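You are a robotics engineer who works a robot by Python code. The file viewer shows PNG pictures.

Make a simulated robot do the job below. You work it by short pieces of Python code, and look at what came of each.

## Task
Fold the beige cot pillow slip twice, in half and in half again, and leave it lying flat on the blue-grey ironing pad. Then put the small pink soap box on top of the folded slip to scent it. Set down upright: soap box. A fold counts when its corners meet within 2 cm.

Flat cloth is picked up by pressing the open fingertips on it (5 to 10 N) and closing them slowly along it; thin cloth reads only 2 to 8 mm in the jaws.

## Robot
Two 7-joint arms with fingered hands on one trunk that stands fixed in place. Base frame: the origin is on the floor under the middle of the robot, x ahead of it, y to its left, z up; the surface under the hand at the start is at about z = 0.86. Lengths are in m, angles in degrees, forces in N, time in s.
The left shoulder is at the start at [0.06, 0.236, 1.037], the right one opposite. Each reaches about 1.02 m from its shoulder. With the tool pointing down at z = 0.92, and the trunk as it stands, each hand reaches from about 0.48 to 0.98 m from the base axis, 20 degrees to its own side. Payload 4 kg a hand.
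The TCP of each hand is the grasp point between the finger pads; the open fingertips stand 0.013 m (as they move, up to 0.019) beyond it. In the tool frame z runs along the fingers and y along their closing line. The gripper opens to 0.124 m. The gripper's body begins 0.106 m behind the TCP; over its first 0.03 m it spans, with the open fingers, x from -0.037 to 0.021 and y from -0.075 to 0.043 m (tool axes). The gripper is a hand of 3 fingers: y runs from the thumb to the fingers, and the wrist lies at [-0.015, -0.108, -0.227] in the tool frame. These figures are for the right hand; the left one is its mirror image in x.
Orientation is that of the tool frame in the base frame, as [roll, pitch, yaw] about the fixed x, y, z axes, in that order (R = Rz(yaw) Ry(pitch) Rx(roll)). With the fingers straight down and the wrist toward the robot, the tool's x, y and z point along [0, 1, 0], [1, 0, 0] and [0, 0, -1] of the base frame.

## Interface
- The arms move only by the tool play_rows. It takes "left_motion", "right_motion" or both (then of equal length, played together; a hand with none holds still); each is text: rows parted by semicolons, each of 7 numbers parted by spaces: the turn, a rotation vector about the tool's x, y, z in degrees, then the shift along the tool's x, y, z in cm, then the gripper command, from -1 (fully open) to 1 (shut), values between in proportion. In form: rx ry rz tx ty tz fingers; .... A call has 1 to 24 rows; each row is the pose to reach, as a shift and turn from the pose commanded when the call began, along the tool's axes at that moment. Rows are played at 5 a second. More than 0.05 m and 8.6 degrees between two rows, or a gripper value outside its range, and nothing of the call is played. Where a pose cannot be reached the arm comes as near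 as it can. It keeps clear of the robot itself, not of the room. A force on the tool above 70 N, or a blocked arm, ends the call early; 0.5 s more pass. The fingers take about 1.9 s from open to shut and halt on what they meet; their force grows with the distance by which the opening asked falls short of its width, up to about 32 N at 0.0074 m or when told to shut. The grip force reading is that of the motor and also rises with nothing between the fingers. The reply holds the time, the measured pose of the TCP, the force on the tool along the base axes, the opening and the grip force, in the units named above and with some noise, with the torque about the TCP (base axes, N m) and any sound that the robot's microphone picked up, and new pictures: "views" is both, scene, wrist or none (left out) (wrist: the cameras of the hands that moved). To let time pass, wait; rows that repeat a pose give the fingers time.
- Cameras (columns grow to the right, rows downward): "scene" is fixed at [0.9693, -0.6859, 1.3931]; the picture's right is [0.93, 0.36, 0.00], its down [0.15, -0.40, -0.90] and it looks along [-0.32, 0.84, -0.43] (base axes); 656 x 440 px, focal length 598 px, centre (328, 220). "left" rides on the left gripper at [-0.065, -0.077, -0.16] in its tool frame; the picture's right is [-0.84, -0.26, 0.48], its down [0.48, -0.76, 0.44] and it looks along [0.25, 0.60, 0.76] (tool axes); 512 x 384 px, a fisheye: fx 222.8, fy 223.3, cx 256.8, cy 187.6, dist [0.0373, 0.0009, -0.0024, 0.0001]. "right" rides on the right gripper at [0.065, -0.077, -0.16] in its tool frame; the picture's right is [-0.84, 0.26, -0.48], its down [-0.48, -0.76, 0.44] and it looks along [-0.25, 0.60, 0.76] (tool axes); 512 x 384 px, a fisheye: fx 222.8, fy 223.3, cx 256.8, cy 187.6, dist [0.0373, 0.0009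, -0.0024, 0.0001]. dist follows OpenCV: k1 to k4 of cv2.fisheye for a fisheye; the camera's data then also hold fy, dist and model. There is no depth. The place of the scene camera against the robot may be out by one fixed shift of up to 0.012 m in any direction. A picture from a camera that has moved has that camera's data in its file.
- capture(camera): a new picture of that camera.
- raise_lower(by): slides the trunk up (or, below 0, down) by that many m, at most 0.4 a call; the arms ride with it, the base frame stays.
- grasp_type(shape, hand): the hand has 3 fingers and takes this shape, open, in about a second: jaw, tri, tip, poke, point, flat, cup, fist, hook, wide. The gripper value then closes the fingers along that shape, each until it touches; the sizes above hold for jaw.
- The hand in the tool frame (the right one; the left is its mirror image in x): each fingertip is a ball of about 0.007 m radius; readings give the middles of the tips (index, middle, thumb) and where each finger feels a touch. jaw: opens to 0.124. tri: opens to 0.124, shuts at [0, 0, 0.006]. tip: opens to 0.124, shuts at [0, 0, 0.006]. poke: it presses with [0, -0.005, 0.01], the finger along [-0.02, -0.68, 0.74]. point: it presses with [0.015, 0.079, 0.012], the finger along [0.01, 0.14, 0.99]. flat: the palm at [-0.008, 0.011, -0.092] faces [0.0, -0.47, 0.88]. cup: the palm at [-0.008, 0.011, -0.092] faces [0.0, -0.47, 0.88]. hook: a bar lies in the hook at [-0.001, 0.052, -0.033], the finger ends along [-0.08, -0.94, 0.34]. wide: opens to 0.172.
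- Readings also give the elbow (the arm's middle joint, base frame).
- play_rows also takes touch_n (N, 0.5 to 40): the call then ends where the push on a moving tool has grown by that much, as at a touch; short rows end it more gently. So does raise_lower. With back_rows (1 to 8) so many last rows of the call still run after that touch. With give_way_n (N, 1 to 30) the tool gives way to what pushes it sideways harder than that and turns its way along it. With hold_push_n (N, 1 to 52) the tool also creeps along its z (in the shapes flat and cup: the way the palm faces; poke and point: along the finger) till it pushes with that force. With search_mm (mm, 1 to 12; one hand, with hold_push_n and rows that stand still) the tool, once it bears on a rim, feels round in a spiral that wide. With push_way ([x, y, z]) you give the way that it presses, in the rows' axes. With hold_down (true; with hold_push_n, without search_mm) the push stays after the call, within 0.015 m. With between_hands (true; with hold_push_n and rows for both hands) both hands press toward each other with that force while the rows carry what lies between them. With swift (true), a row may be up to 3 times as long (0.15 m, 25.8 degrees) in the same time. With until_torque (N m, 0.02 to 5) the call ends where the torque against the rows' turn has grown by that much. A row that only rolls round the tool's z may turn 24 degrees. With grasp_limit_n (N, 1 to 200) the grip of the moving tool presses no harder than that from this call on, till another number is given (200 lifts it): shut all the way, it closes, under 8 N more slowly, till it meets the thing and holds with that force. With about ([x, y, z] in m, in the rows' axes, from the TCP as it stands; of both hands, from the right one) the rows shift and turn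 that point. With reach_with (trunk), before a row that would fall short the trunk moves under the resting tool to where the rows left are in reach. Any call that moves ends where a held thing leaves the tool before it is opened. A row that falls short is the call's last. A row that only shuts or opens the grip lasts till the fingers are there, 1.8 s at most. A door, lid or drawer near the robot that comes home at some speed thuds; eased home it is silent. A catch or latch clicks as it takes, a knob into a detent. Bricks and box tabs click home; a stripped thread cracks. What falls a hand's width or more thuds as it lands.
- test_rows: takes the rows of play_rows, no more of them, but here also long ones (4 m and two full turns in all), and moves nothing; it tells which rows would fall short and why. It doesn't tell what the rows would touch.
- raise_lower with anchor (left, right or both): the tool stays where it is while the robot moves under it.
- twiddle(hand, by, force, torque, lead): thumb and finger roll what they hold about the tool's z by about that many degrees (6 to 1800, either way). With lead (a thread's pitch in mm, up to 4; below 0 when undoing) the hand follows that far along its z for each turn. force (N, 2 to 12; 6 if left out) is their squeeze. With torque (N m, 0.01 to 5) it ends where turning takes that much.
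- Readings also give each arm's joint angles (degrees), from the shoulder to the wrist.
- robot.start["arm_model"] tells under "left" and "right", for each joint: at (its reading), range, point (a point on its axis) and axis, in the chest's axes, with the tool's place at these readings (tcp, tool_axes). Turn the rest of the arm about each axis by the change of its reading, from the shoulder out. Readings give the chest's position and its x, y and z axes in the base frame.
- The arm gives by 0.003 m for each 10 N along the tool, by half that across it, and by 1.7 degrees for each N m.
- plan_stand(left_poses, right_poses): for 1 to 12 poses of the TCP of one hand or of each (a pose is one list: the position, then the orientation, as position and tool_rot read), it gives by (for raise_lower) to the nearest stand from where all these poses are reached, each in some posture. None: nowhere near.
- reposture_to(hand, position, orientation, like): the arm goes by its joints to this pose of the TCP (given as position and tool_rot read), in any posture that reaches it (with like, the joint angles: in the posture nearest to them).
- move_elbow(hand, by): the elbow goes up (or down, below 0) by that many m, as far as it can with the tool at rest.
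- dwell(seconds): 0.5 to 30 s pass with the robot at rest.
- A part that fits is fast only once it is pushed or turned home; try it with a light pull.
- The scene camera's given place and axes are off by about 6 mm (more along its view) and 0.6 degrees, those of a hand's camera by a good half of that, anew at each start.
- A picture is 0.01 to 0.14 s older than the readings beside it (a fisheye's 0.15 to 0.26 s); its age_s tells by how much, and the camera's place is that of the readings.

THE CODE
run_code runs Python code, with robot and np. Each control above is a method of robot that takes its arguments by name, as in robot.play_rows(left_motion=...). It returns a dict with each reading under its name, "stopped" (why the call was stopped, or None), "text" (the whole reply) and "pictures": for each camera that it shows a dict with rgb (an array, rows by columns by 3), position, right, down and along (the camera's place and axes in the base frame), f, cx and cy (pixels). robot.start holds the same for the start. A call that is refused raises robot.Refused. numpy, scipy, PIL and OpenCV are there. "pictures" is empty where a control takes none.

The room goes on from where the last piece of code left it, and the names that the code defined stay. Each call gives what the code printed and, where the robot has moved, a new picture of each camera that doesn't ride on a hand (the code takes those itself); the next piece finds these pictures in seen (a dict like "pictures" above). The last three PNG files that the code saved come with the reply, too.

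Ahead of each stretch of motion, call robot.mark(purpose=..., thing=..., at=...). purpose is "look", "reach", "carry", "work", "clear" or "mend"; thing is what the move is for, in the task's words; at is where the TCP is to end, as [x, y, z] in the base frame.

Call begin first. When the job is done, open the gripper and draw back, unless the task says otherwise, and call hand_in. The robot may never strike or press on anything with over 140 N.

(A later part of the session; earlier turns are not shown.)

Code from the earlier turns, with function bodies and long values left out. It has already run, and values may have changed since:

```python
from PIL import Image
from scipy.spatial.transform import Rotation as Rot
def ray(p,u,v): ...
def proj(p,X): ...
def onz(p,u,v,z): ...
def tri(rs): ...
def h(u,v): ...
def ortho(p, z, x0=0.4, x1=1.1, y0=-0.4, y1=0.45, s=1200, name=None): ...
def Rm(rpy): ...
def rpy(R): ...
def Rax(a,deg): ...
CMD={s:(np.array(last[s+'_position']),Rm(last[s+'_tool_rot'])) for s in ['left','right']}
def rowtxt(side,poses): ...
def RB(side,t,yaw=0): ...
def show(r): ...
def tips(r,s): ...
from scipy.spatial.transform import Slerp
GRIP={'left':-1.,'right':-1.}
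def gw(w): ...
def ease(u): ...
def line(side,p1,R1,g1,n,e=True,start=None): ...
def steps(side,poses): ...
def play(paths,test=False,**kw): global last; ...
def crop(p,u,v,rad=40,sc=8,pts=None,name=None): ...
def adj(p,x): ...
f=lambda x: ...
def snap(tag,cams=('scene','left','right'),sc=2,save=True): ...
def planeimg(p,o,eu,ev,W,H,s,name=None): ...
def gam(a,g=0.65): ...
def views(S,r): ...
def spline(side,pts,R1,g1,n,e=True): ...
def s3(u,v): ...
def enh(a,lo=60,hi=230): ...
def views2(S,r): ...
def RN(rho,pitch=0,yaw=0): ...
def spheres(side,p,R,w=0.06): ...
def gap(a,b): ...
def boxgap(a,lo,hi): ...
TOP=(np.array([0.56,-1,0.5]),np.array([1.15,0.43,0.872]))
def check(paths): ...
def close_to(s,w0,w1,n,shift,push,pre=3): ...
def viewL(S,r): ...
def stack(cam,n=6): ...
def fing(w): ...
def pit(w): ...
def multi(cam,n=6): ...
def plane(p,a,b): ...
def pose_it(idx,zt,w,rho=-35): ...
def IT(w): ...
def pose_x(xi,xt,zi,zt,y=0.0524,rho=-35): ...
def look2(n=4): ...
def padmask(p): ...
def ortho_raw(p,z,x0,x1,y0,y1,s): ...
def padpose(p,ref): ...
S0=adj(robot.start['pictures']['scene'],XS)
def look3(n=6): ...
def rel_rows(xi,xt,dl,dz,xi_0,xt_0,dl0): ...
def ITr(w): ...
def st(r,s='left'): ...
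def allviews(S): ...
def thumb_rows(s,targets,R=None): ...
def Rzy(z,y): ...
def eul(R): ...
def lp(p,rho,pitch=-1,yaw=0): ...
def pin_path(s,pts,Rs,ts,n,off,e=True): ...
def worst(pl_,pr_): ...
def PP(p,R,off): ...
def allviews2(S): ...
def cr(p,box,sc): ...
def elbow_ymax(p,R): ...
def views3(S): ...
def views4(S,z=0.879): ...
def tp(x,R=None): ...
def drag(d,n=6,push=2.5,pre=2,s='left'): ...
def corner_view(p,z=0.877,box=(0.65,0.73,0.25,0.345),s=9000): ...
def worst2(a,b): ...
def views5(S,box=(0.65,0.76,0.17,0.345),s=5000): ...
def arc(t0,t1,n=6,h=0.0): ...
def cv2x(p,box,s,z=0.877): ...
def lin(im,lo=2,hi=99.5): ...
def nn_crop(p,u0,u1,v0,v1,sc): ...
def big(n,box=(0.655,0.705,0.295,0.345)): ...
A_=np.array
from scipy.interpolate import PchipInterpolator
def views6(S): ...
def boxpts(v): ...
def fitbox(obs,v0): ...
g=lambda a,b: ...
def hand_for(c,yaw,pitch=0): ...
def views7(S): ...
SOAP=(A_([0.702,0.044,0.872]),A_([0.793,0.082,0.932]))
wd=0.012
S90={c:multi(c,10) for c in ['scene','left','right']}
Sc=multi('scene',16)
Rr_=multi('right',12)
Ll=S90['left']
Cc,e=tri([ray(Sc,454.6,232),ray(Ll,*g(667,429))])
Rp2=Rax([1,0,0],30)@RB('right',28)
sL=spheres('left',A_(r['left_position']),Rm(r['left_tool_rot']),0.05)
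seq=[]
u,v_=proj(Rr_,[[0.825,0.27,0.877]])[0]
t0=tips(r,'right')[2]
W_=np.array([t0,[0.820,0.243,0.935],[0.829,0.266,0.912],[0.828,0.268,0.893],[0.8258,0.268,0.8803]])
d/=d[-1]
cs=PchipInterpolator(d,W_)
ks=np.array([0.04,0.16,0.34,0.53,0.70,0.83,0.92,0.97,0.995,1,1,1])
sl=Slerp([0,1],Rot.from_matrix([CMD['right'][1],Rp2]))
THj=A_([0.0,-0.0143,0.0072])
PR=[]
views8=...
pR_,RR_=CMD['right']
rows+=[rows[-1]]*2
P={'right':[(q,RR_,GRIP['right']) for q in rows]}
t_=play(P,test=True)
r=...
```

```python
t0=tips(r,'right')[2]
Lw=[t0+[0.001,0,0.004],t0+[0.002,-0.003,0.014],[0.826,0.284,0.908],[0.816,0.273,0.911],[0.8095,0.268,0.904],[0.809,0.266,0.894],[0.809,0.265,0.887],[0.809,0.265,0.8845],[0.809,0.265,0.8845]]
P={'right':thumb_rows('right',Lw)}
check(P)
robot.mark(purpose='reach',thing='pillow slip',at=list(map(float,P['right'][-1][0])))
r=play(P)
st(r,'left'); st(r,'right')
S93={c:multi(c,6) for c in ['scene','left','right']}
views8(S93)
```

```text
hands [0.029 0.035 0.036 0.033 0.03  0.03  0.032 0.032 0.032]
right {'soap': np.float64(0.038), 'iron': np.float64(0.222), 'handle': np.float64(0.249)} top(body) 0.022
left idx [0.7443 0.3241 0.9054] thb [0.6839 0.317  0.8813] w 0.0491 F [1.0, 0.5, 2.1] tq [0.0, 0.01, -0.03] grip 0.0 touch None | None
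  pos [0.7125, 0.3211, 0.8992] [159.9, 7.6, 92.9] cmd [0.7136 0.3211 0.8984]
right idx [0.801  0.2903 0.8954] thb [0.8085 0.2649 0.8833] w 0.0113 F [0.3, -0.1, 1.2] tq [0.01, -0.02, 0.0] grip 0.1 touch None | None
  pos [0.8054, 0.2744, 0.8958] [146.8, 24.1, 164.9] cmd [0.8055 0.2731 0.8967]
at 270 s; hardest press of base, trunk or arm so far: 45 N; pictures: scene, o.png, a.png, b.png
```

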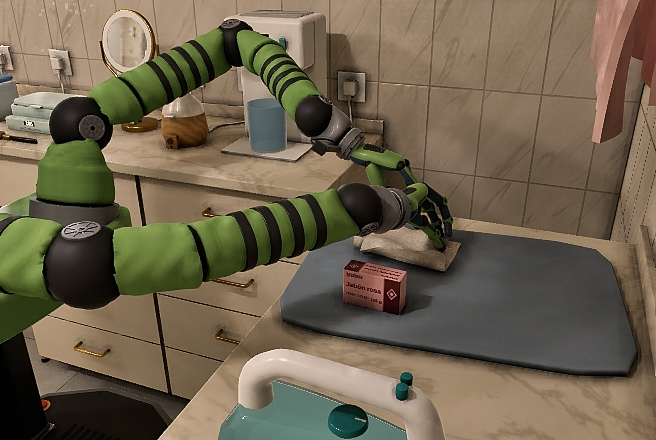

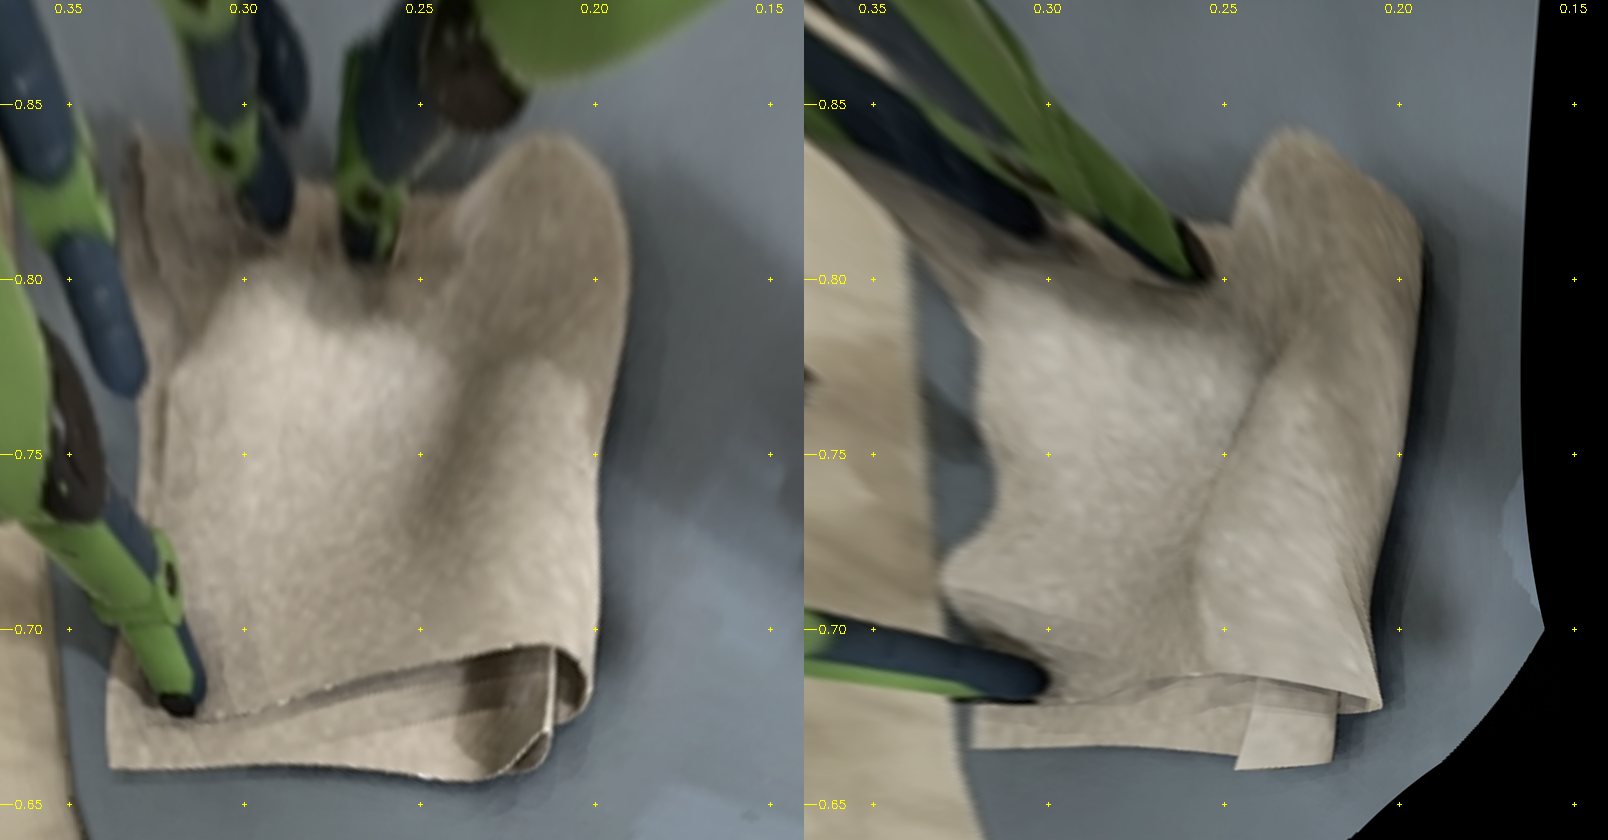

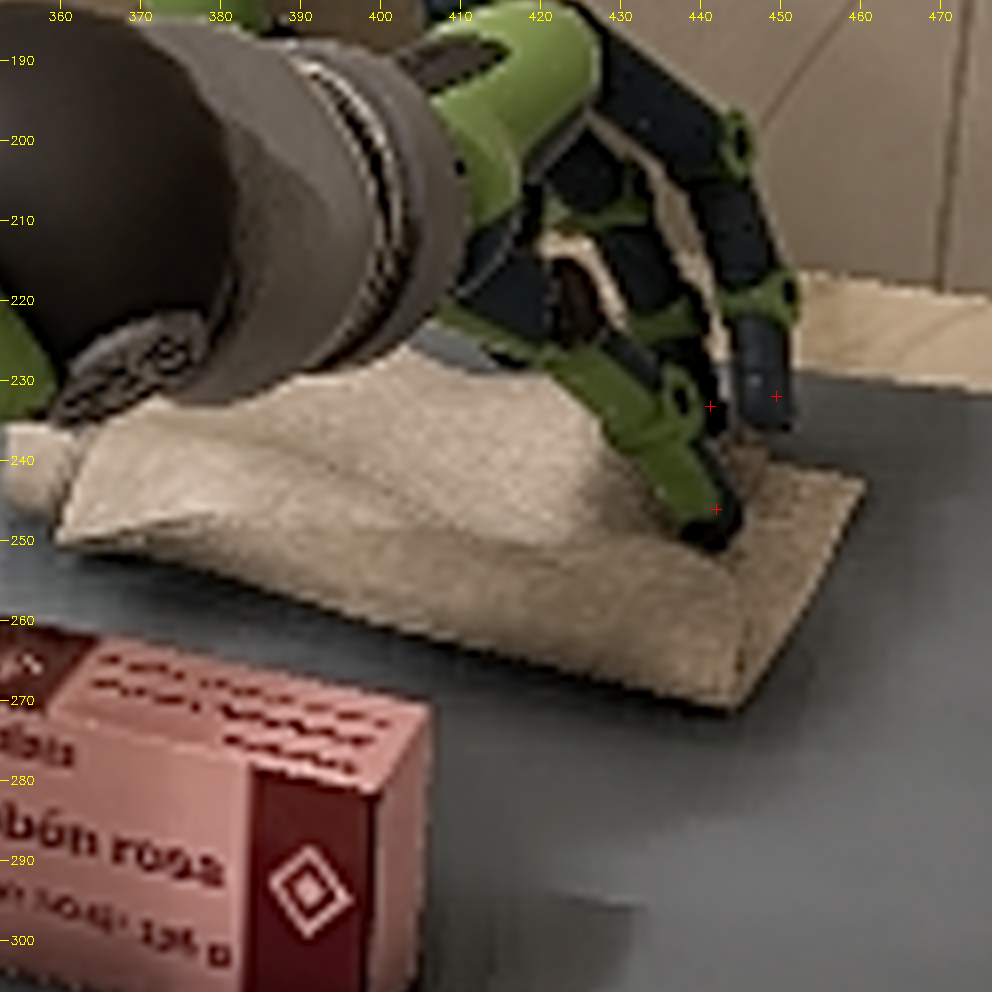

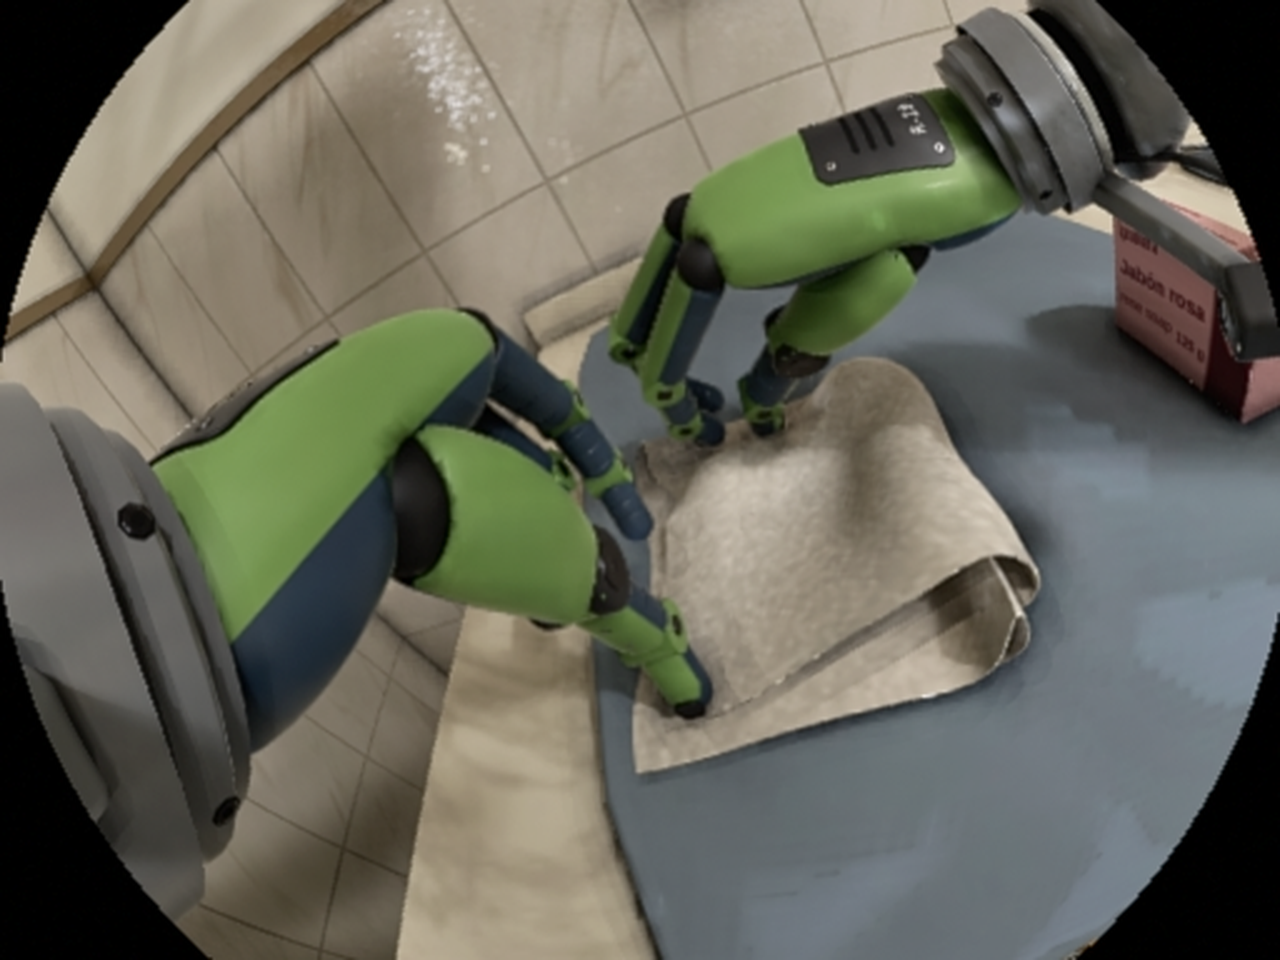

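```python
pR_,RR_=CMD['right']
rows=[pR_+A_([0,0,-0.0004]),pR_+A_([0,0,-0.0007])]
rows+=[pR_+np.array([0.008*min(1,k*1.5),-0.040*k,-0.0007]) for k in ease(np.arange(1,15)/14)]
rows+=[rows[-1]]*2
P={'right':[(q,RR_,GRIP['right']) for q in rows]}
check(P)
robot.mark(purpose='work',thing='pillow slip',at=list(map(float,rows[-1])))
r=play(P,hold_push_n=3.0,push_way=[float(x) for x in RR_.T@A_([0,0,-1.])])
st(r,'left'); st(r,'right')
S94={c:multi(c,8) for c in ['scene','left','right']}
views8(S94)
```

```text
hands [0.032 0.032 0.033 0.034 0.037 0.04  0.044 0.047 0.051 0.055 0.058 0.061
 0.064 0.067 0.068 0.069 0.069 0.069]
right {'soap': np.float64(0.017), 'iron': np.float64(0.184), 'handle': np.float64(0.209)} top(body) 0.022
left idx [0.7443 0.3239 0.9055] thb [0.684  0.3167 0.8813] w 0.0491 F [0.5, -0.7, 1.5] tq [-0.03, 0.06, 0.0] grip 0.1 touch None | None
  pos [0.7125, 0.3209, 0.8992] [159.8, 7.7, 93.0] cmd [0.7136 0.3211 0.8984]
right idx [0.8091 0.2508 0.8927] thb [0.8176 0.2261 0.8816] w 0.0112 F [-1.8, 2.2, 2.4] tq [0.05, 0.01, -0.02] grip 0.1 touch None | None
  pos [0.8135, 0.2349, 0.893] [146.6, 24.1, 164.7] cmd [0.8135 0.2349 0.893 ]
at 274 s; hardest press of base, trunk or arm so far: 45 N; pictures: scene, o.png, a.png, b.png
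```

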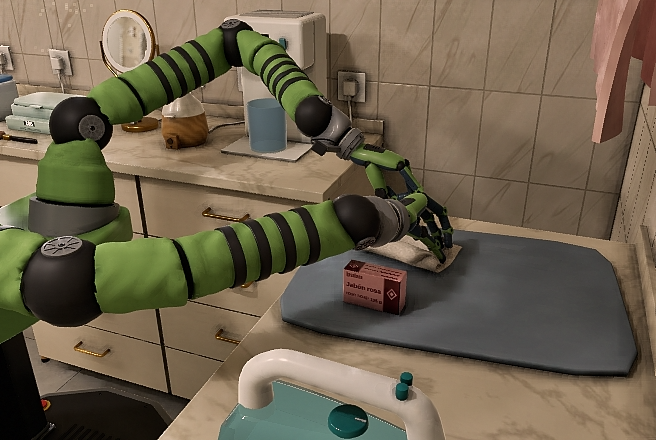

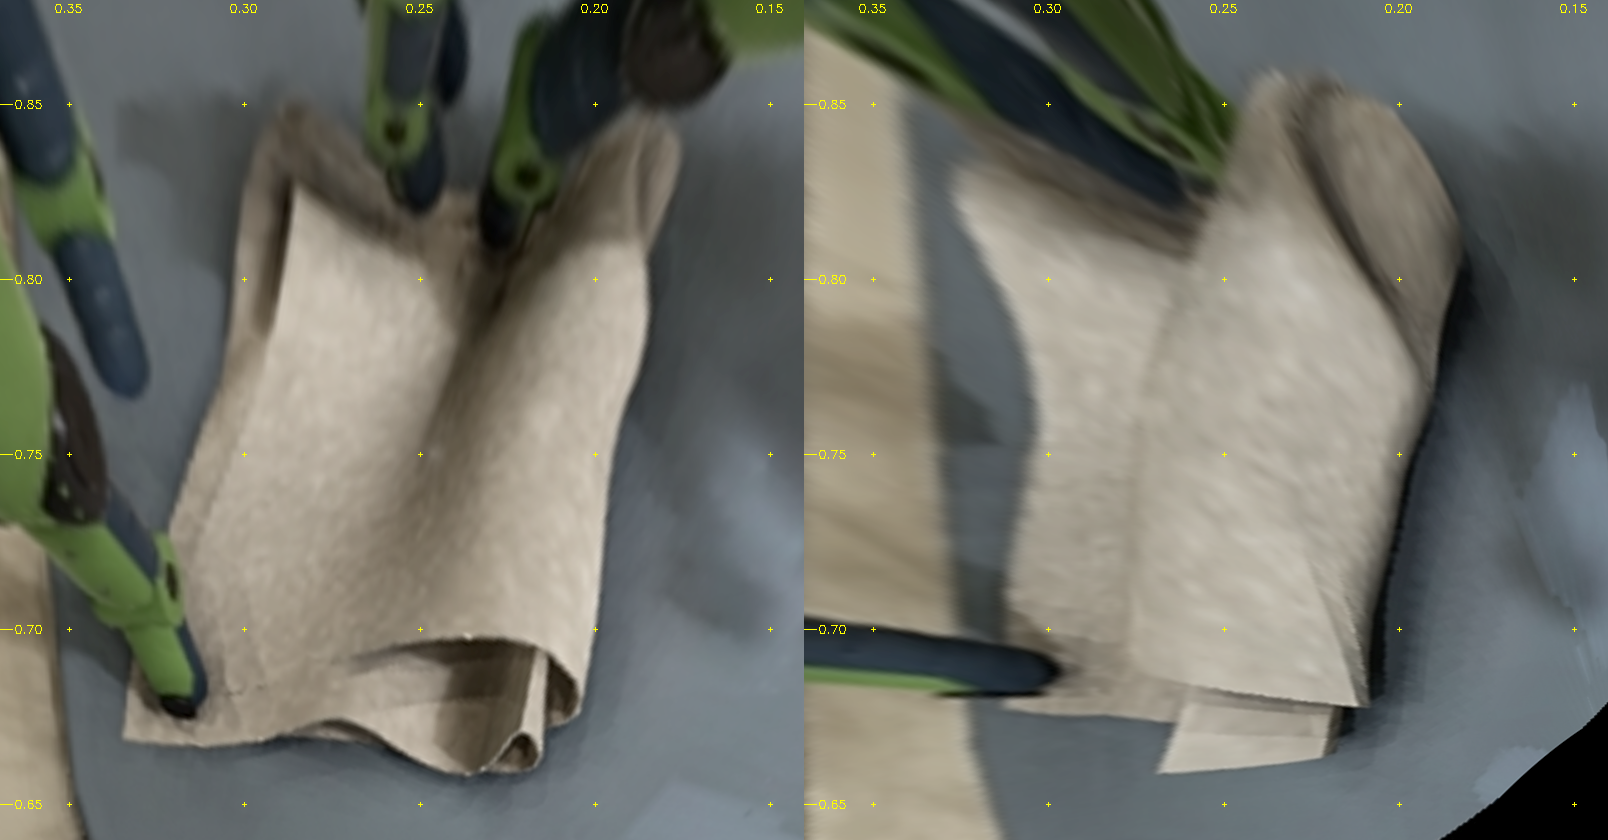

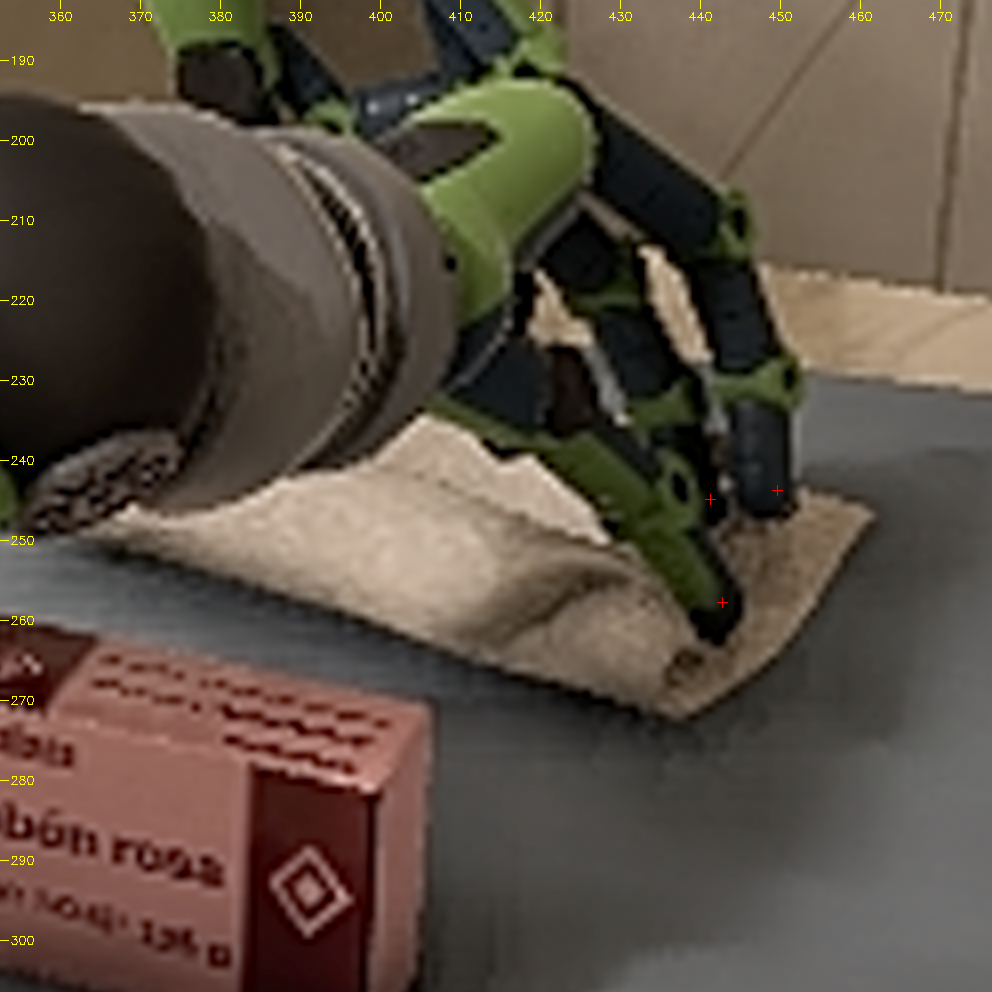

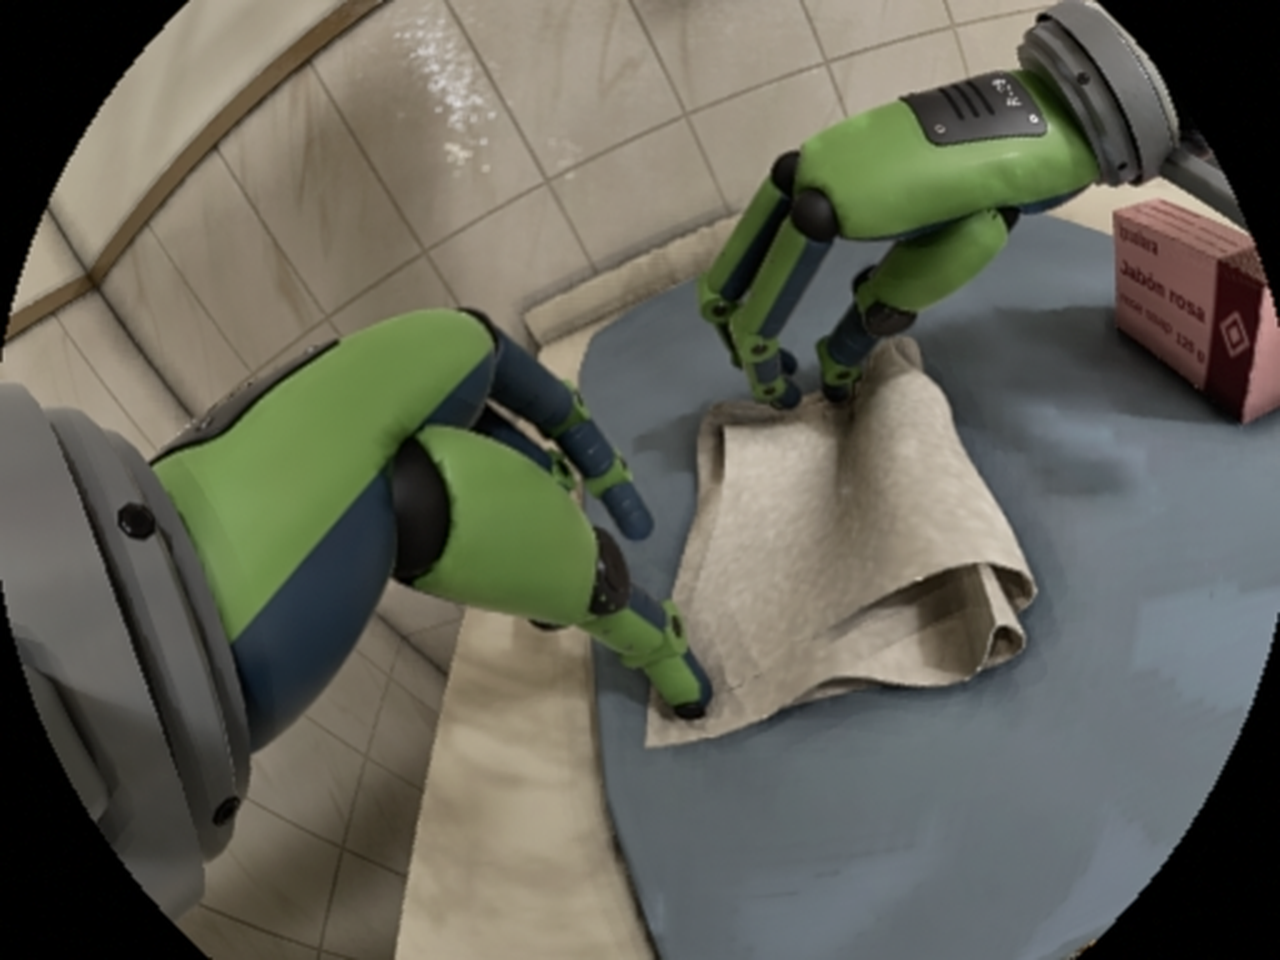

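```python
pR_,RR_=CMD['right']
rows=[pR_+A_(d_) for d_ in ([0,0,0.003],[0,-0.001,0.009],[0,-0.003,0.019],[-0.001,-0.006,0.032],[-0.004,-0.012,0.047],[-0.008,-0.020,0.06],[-0.011,-0.026,0.067],[-0.012,-0.028,0.069])]
P={'right':[(q,RR_,GRIP['right']) for q in rows]}
robot.mark(purpose='clear',thing='pillow slip',at=list(map(float,rows[-1])))
r=play(P)
st(r,'left'); st(r,'right')
S95={c:multi(c,10) for c in ['scene','left','right']}
views8(S95)
```

```text
left idx [0.7442 0.324  0.9054] thb [0.6839 0.3168 0.8812] w 0.0491 F [0.3, -0.6, 1.5] tq [-0.02, 0.07, -0.02] grip 0.0 touch None | None
  pos [0.7124, 0.321, 0.8991] [159.8, 7.7, 93.0] cmd [0.7136 0.3211 0.8984]
right idx [0.7972 0.2232 0.9619] thb [0.805  0.1993 0.9491] w 0.0119 F [-0.5, 0.7, 0.5] tq [0.0, 0.01, -0.01] grip 0.0 touch None | None
  pos [0.8016, 0.2073, 0.9622] [146.6, 24.0, 164.8] cmd [0.8015 0.2069 0.962 ]
at 276 s; hardest press of base, trunk or arm so far: 45 N; pictures: scene, o.png, a.png, b.png
```

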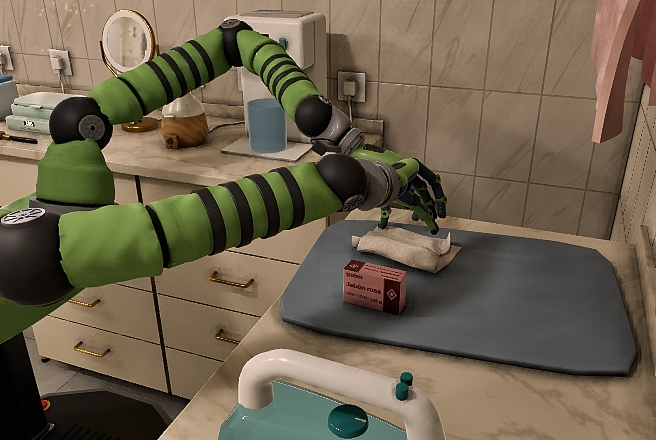

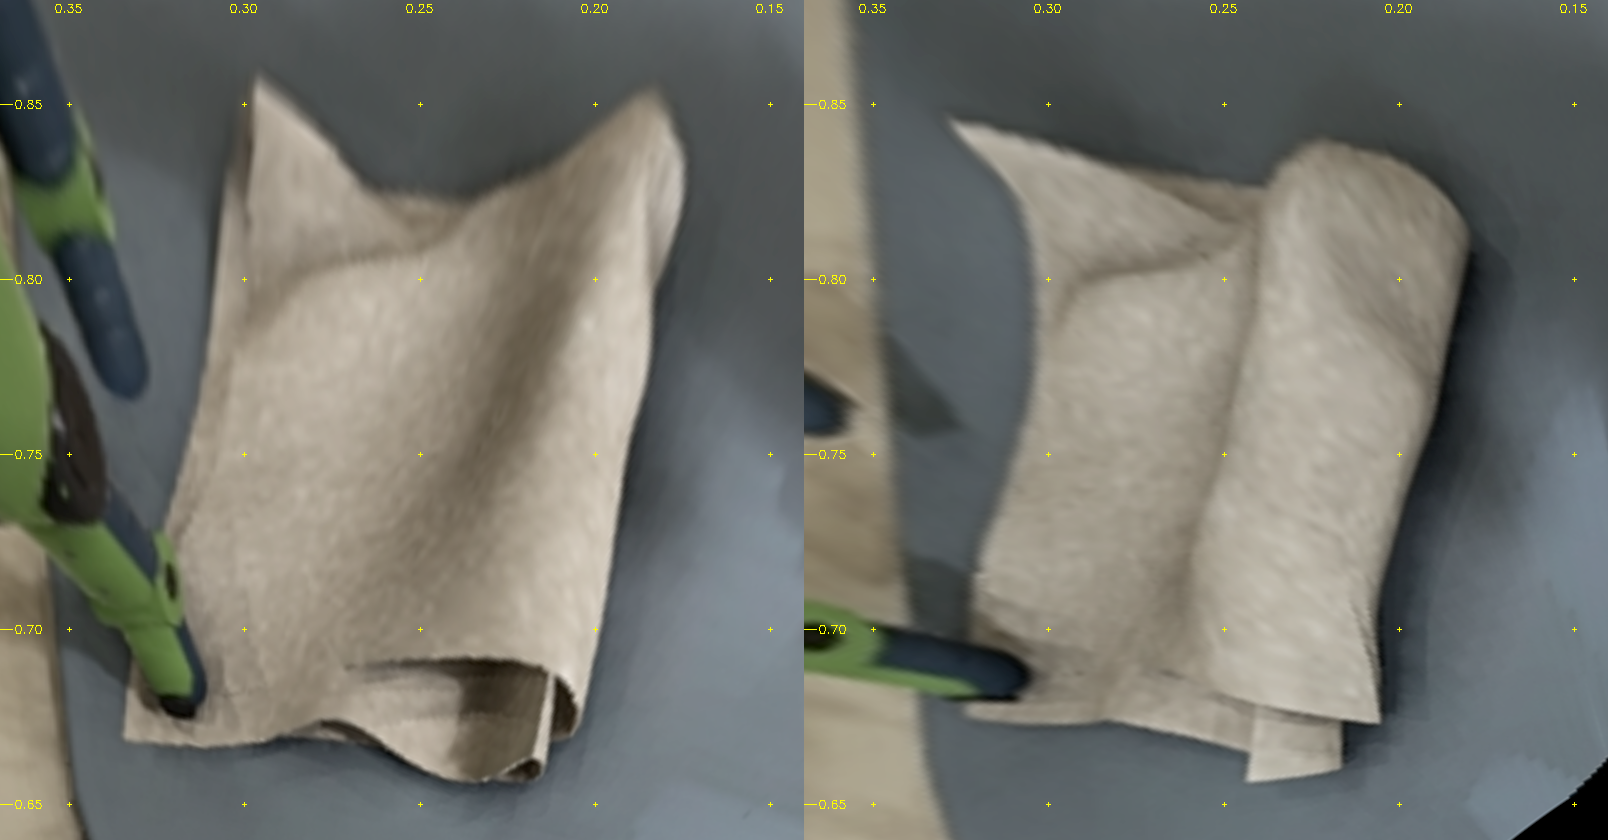

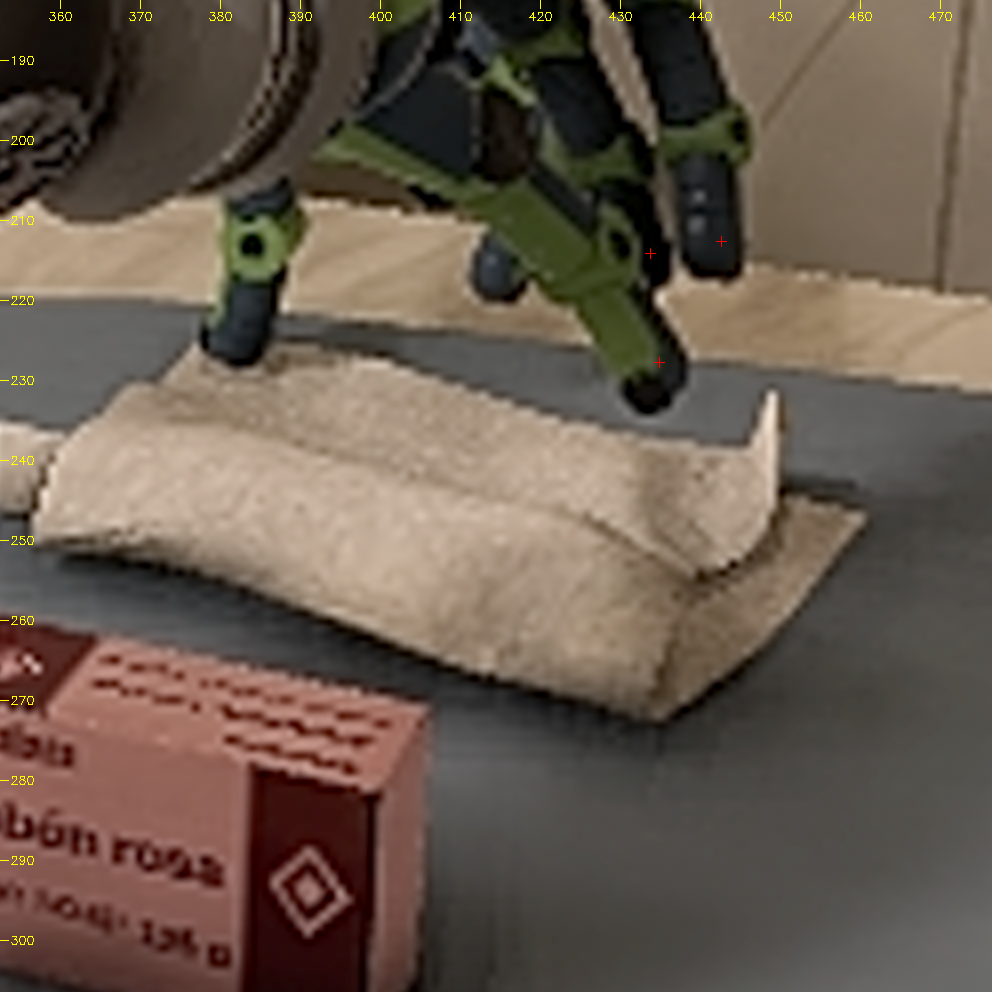

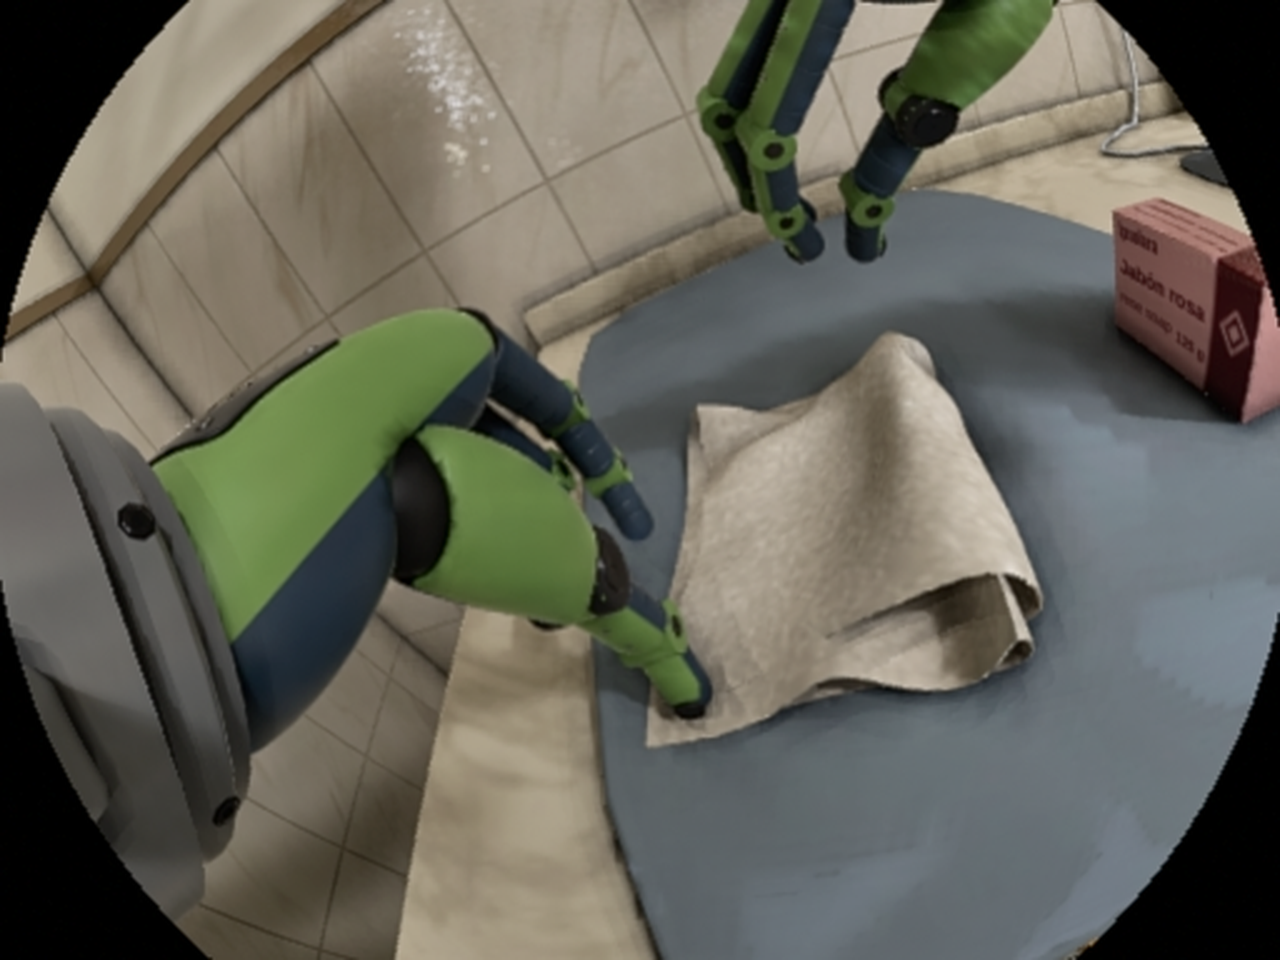

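```python
CMD['right']=(np.array(r['right_position']),Rm(r['right_tool_rot']))
t0=tips(r,'right')[2]
Lw=[t0+[0,0.005,-0.002],[0.804,0.225,0.940],[0.801,0.250,0.925],[0.799,0.266,0.908],[0.801,0.272,0.897],[0.807,0.275,0.892],[0.814,0.278,0.889],[0.820,0.280,0.8865],[0.824,0.281,0.8845],[0.8255,0.2815,0.8828],[0.8255,0.2815,0.8825],[0.8255,0.2815,0.8825]]
P={'right':thumb_rows('right',Lw)}
check(P); t_=play(P,test=True)
if 'every row is in reach' in t_['text']:
    robot.mark(purpose='work',thing='pillow slip',at=list(map(float,P['right'][-1][0])))
    r=play(P)
    st(r,'left'); st(r,'right')
    S96={c:multi(c,10) for c in ['scene','left','right']}
    views8(S96)
```

```text
hands [0.095 0.074 0.046 0.026 0.021 0.023 0.027 0.031 0.035 0.036 0.036 0.036]
right {'soap': np.float64(0.037), 'iron': np.float64(0.195), 'handle': np.float64(0.197)} top(body) 0.021
{'right': (np.float64(0.0293), 0)}
every row is in reach
right fingertips at the last pose, as now bent (base frame): [[0.817, 0.303, 0.895], [0.832, 0.299, 0.902], [0.825, 0.279, 0.882]]
left idx [0.7441 0.324  0.9053] thb [0.6838 0.3168 0.8811] w 0.0486 F [-0.6, 1.0, 1.5] tq [0.01, 0.06, 0.02] grip 0.0 touch None | None
  pos [0.7123, 0.321, 0.899] [159.8, 7.7, 93.0] cmd [0.7136 0.3211 0.8984]
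right idx [0.8173 0.303  0.8953] thb [0.8249 0.2789 0.8833] w 0.0112 F [-0.1, -1.0, 0.8] tq [-0.01, 0.0, -0.03] grip 0.0 touch None | None
  pos [0.8217, 0.2871, 0.8957] [146.9, 24.0, 165.0] cmd [0.8221 0.2895 0.8956]
at 278 s; hardest press of base, trunk or arm so far: 45 N; pictures: scene, o.png, a.png, b.png
```

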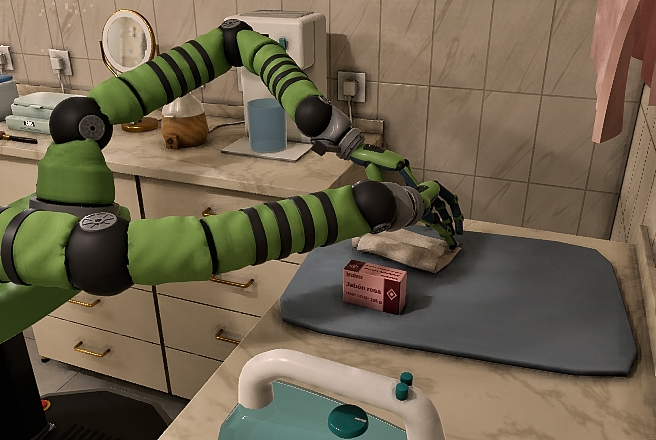

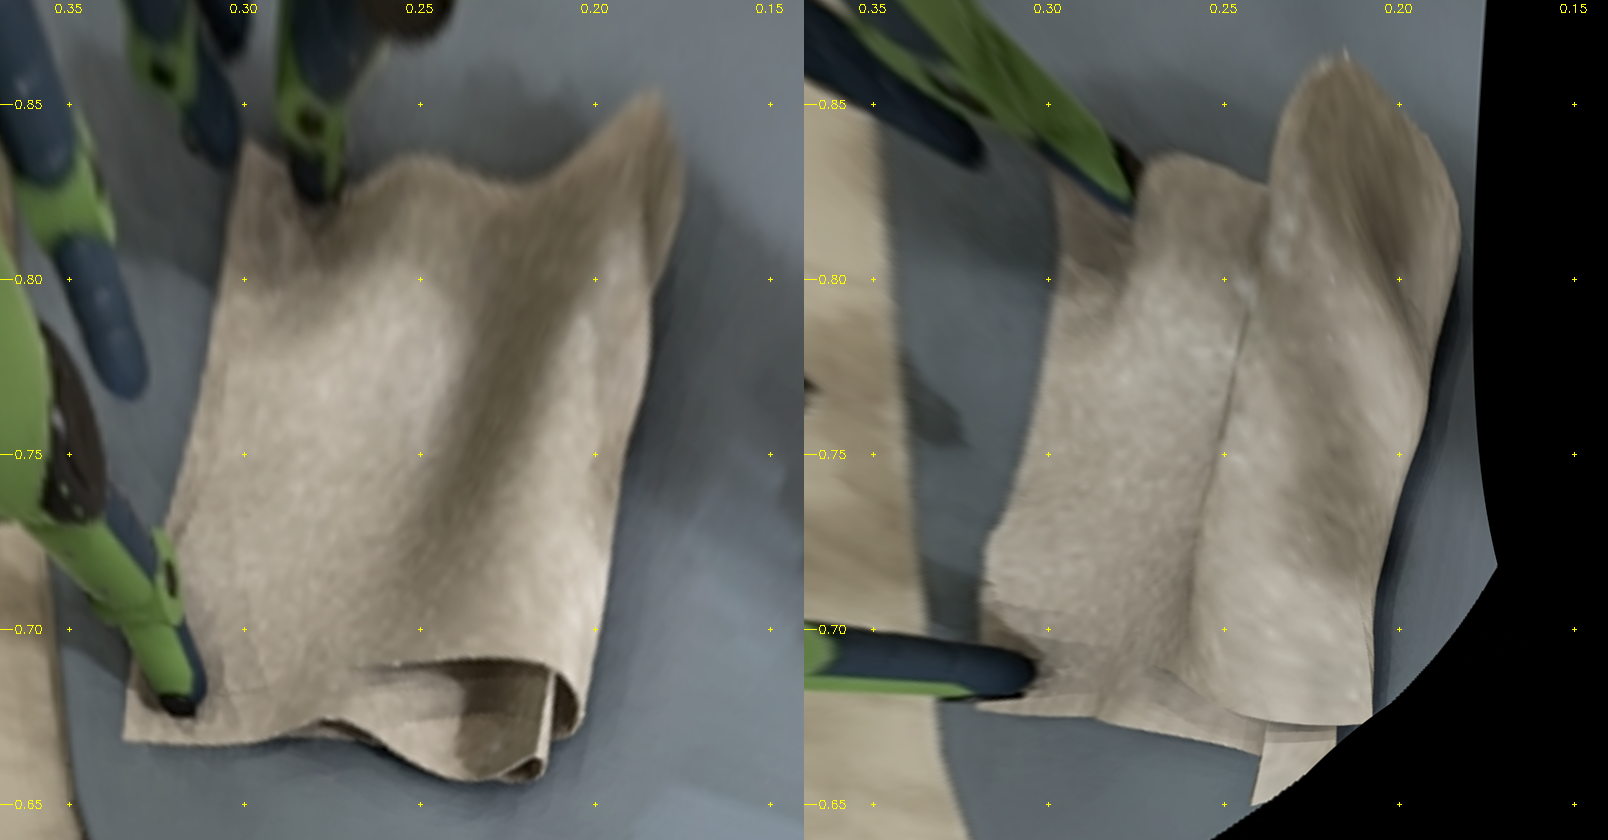

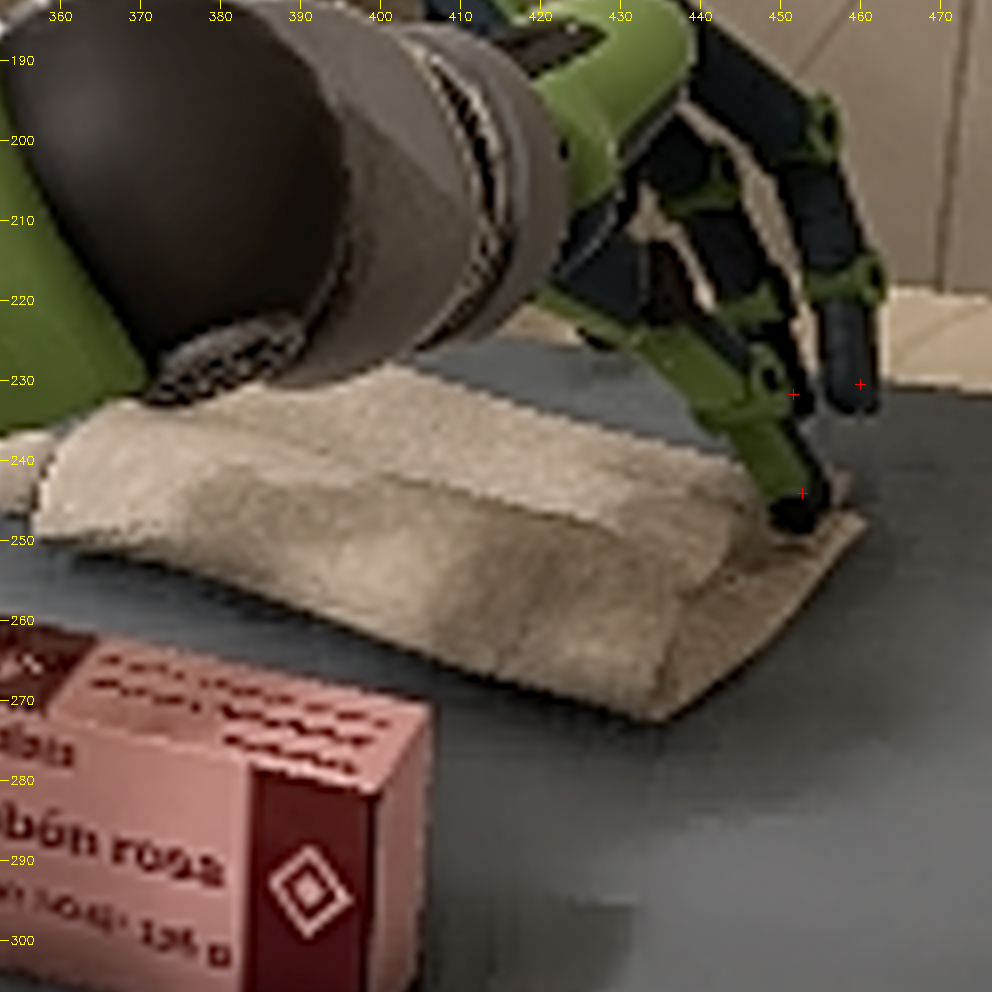

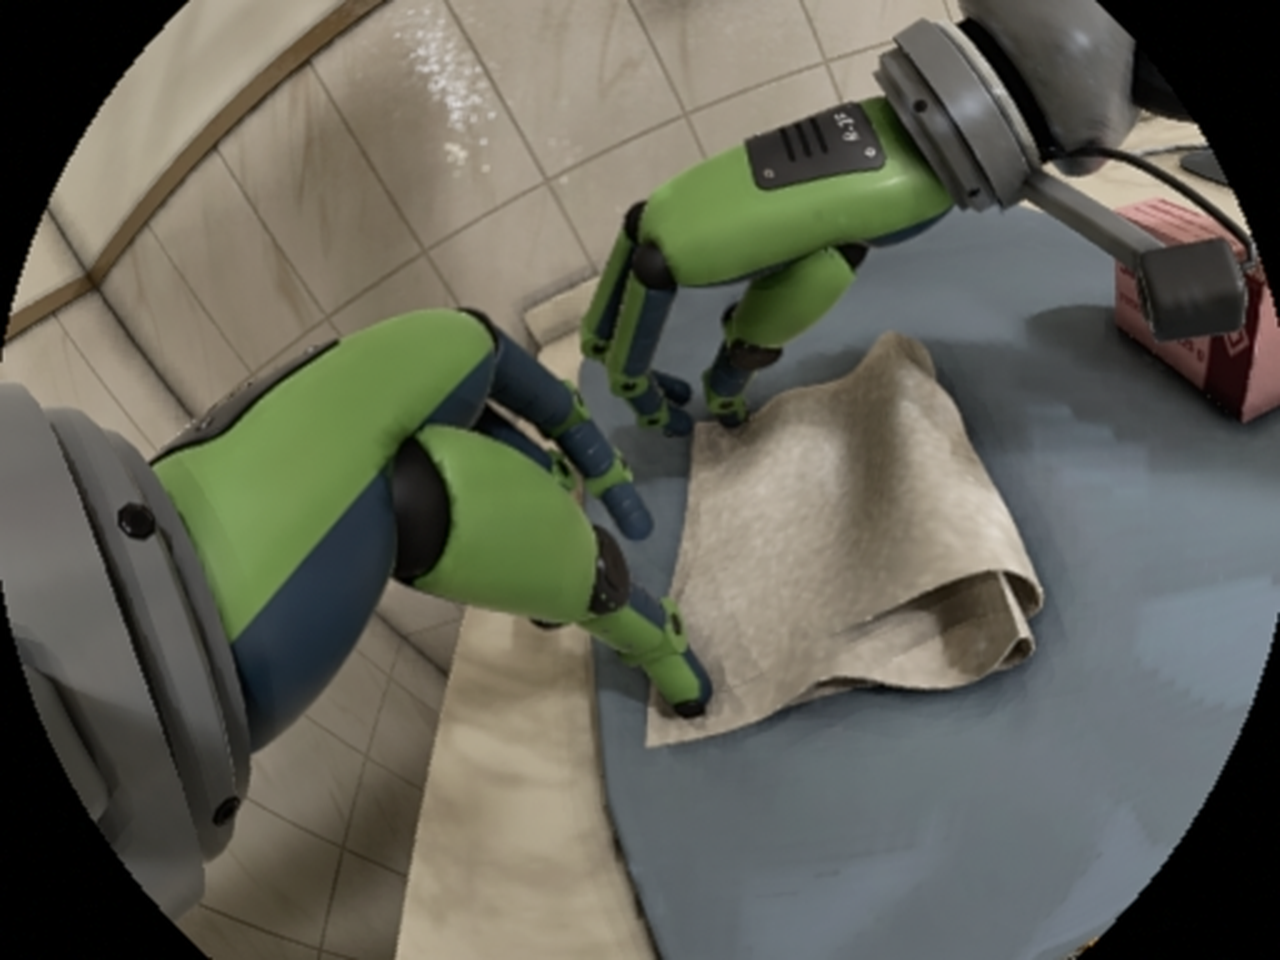

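```python
S97={c:multi(c,6) for c in ['scene','left','right']}
views7(S97)
st(r,'left'); st(r,'right')
```

```text
left idx [0.7441 0.324  0.9053] thb [0.6838 0.3168 0.8811] w 0.0486 F [-0.6, 1.0, 1.5] tq [0.01, 0.06, 0.02] grip 0.0 touch None | None
  pos [0.7123, 0.321, 0.899] [159.8, 7.7, 93.0] cmd [0.7136 0.3211 0.8984]
right idx [0.8173 0.303  0.8953] thb [0.8249 0.2789 0.8833] w 0.0112 F [-0.1, -1.0, 0.8] tq [-0.01, 0.0, -0.03] grip 0.0 touch None | None
  pos [0.8217, 0.2871, 0.8957] [146.9, 24.0, 165.0] cmd [0.8221 0.2895 0.8956]
at 278 s; hardest press of base, trunk or arm so far: 45 N; pictures: b.png, o.png, a.png
```

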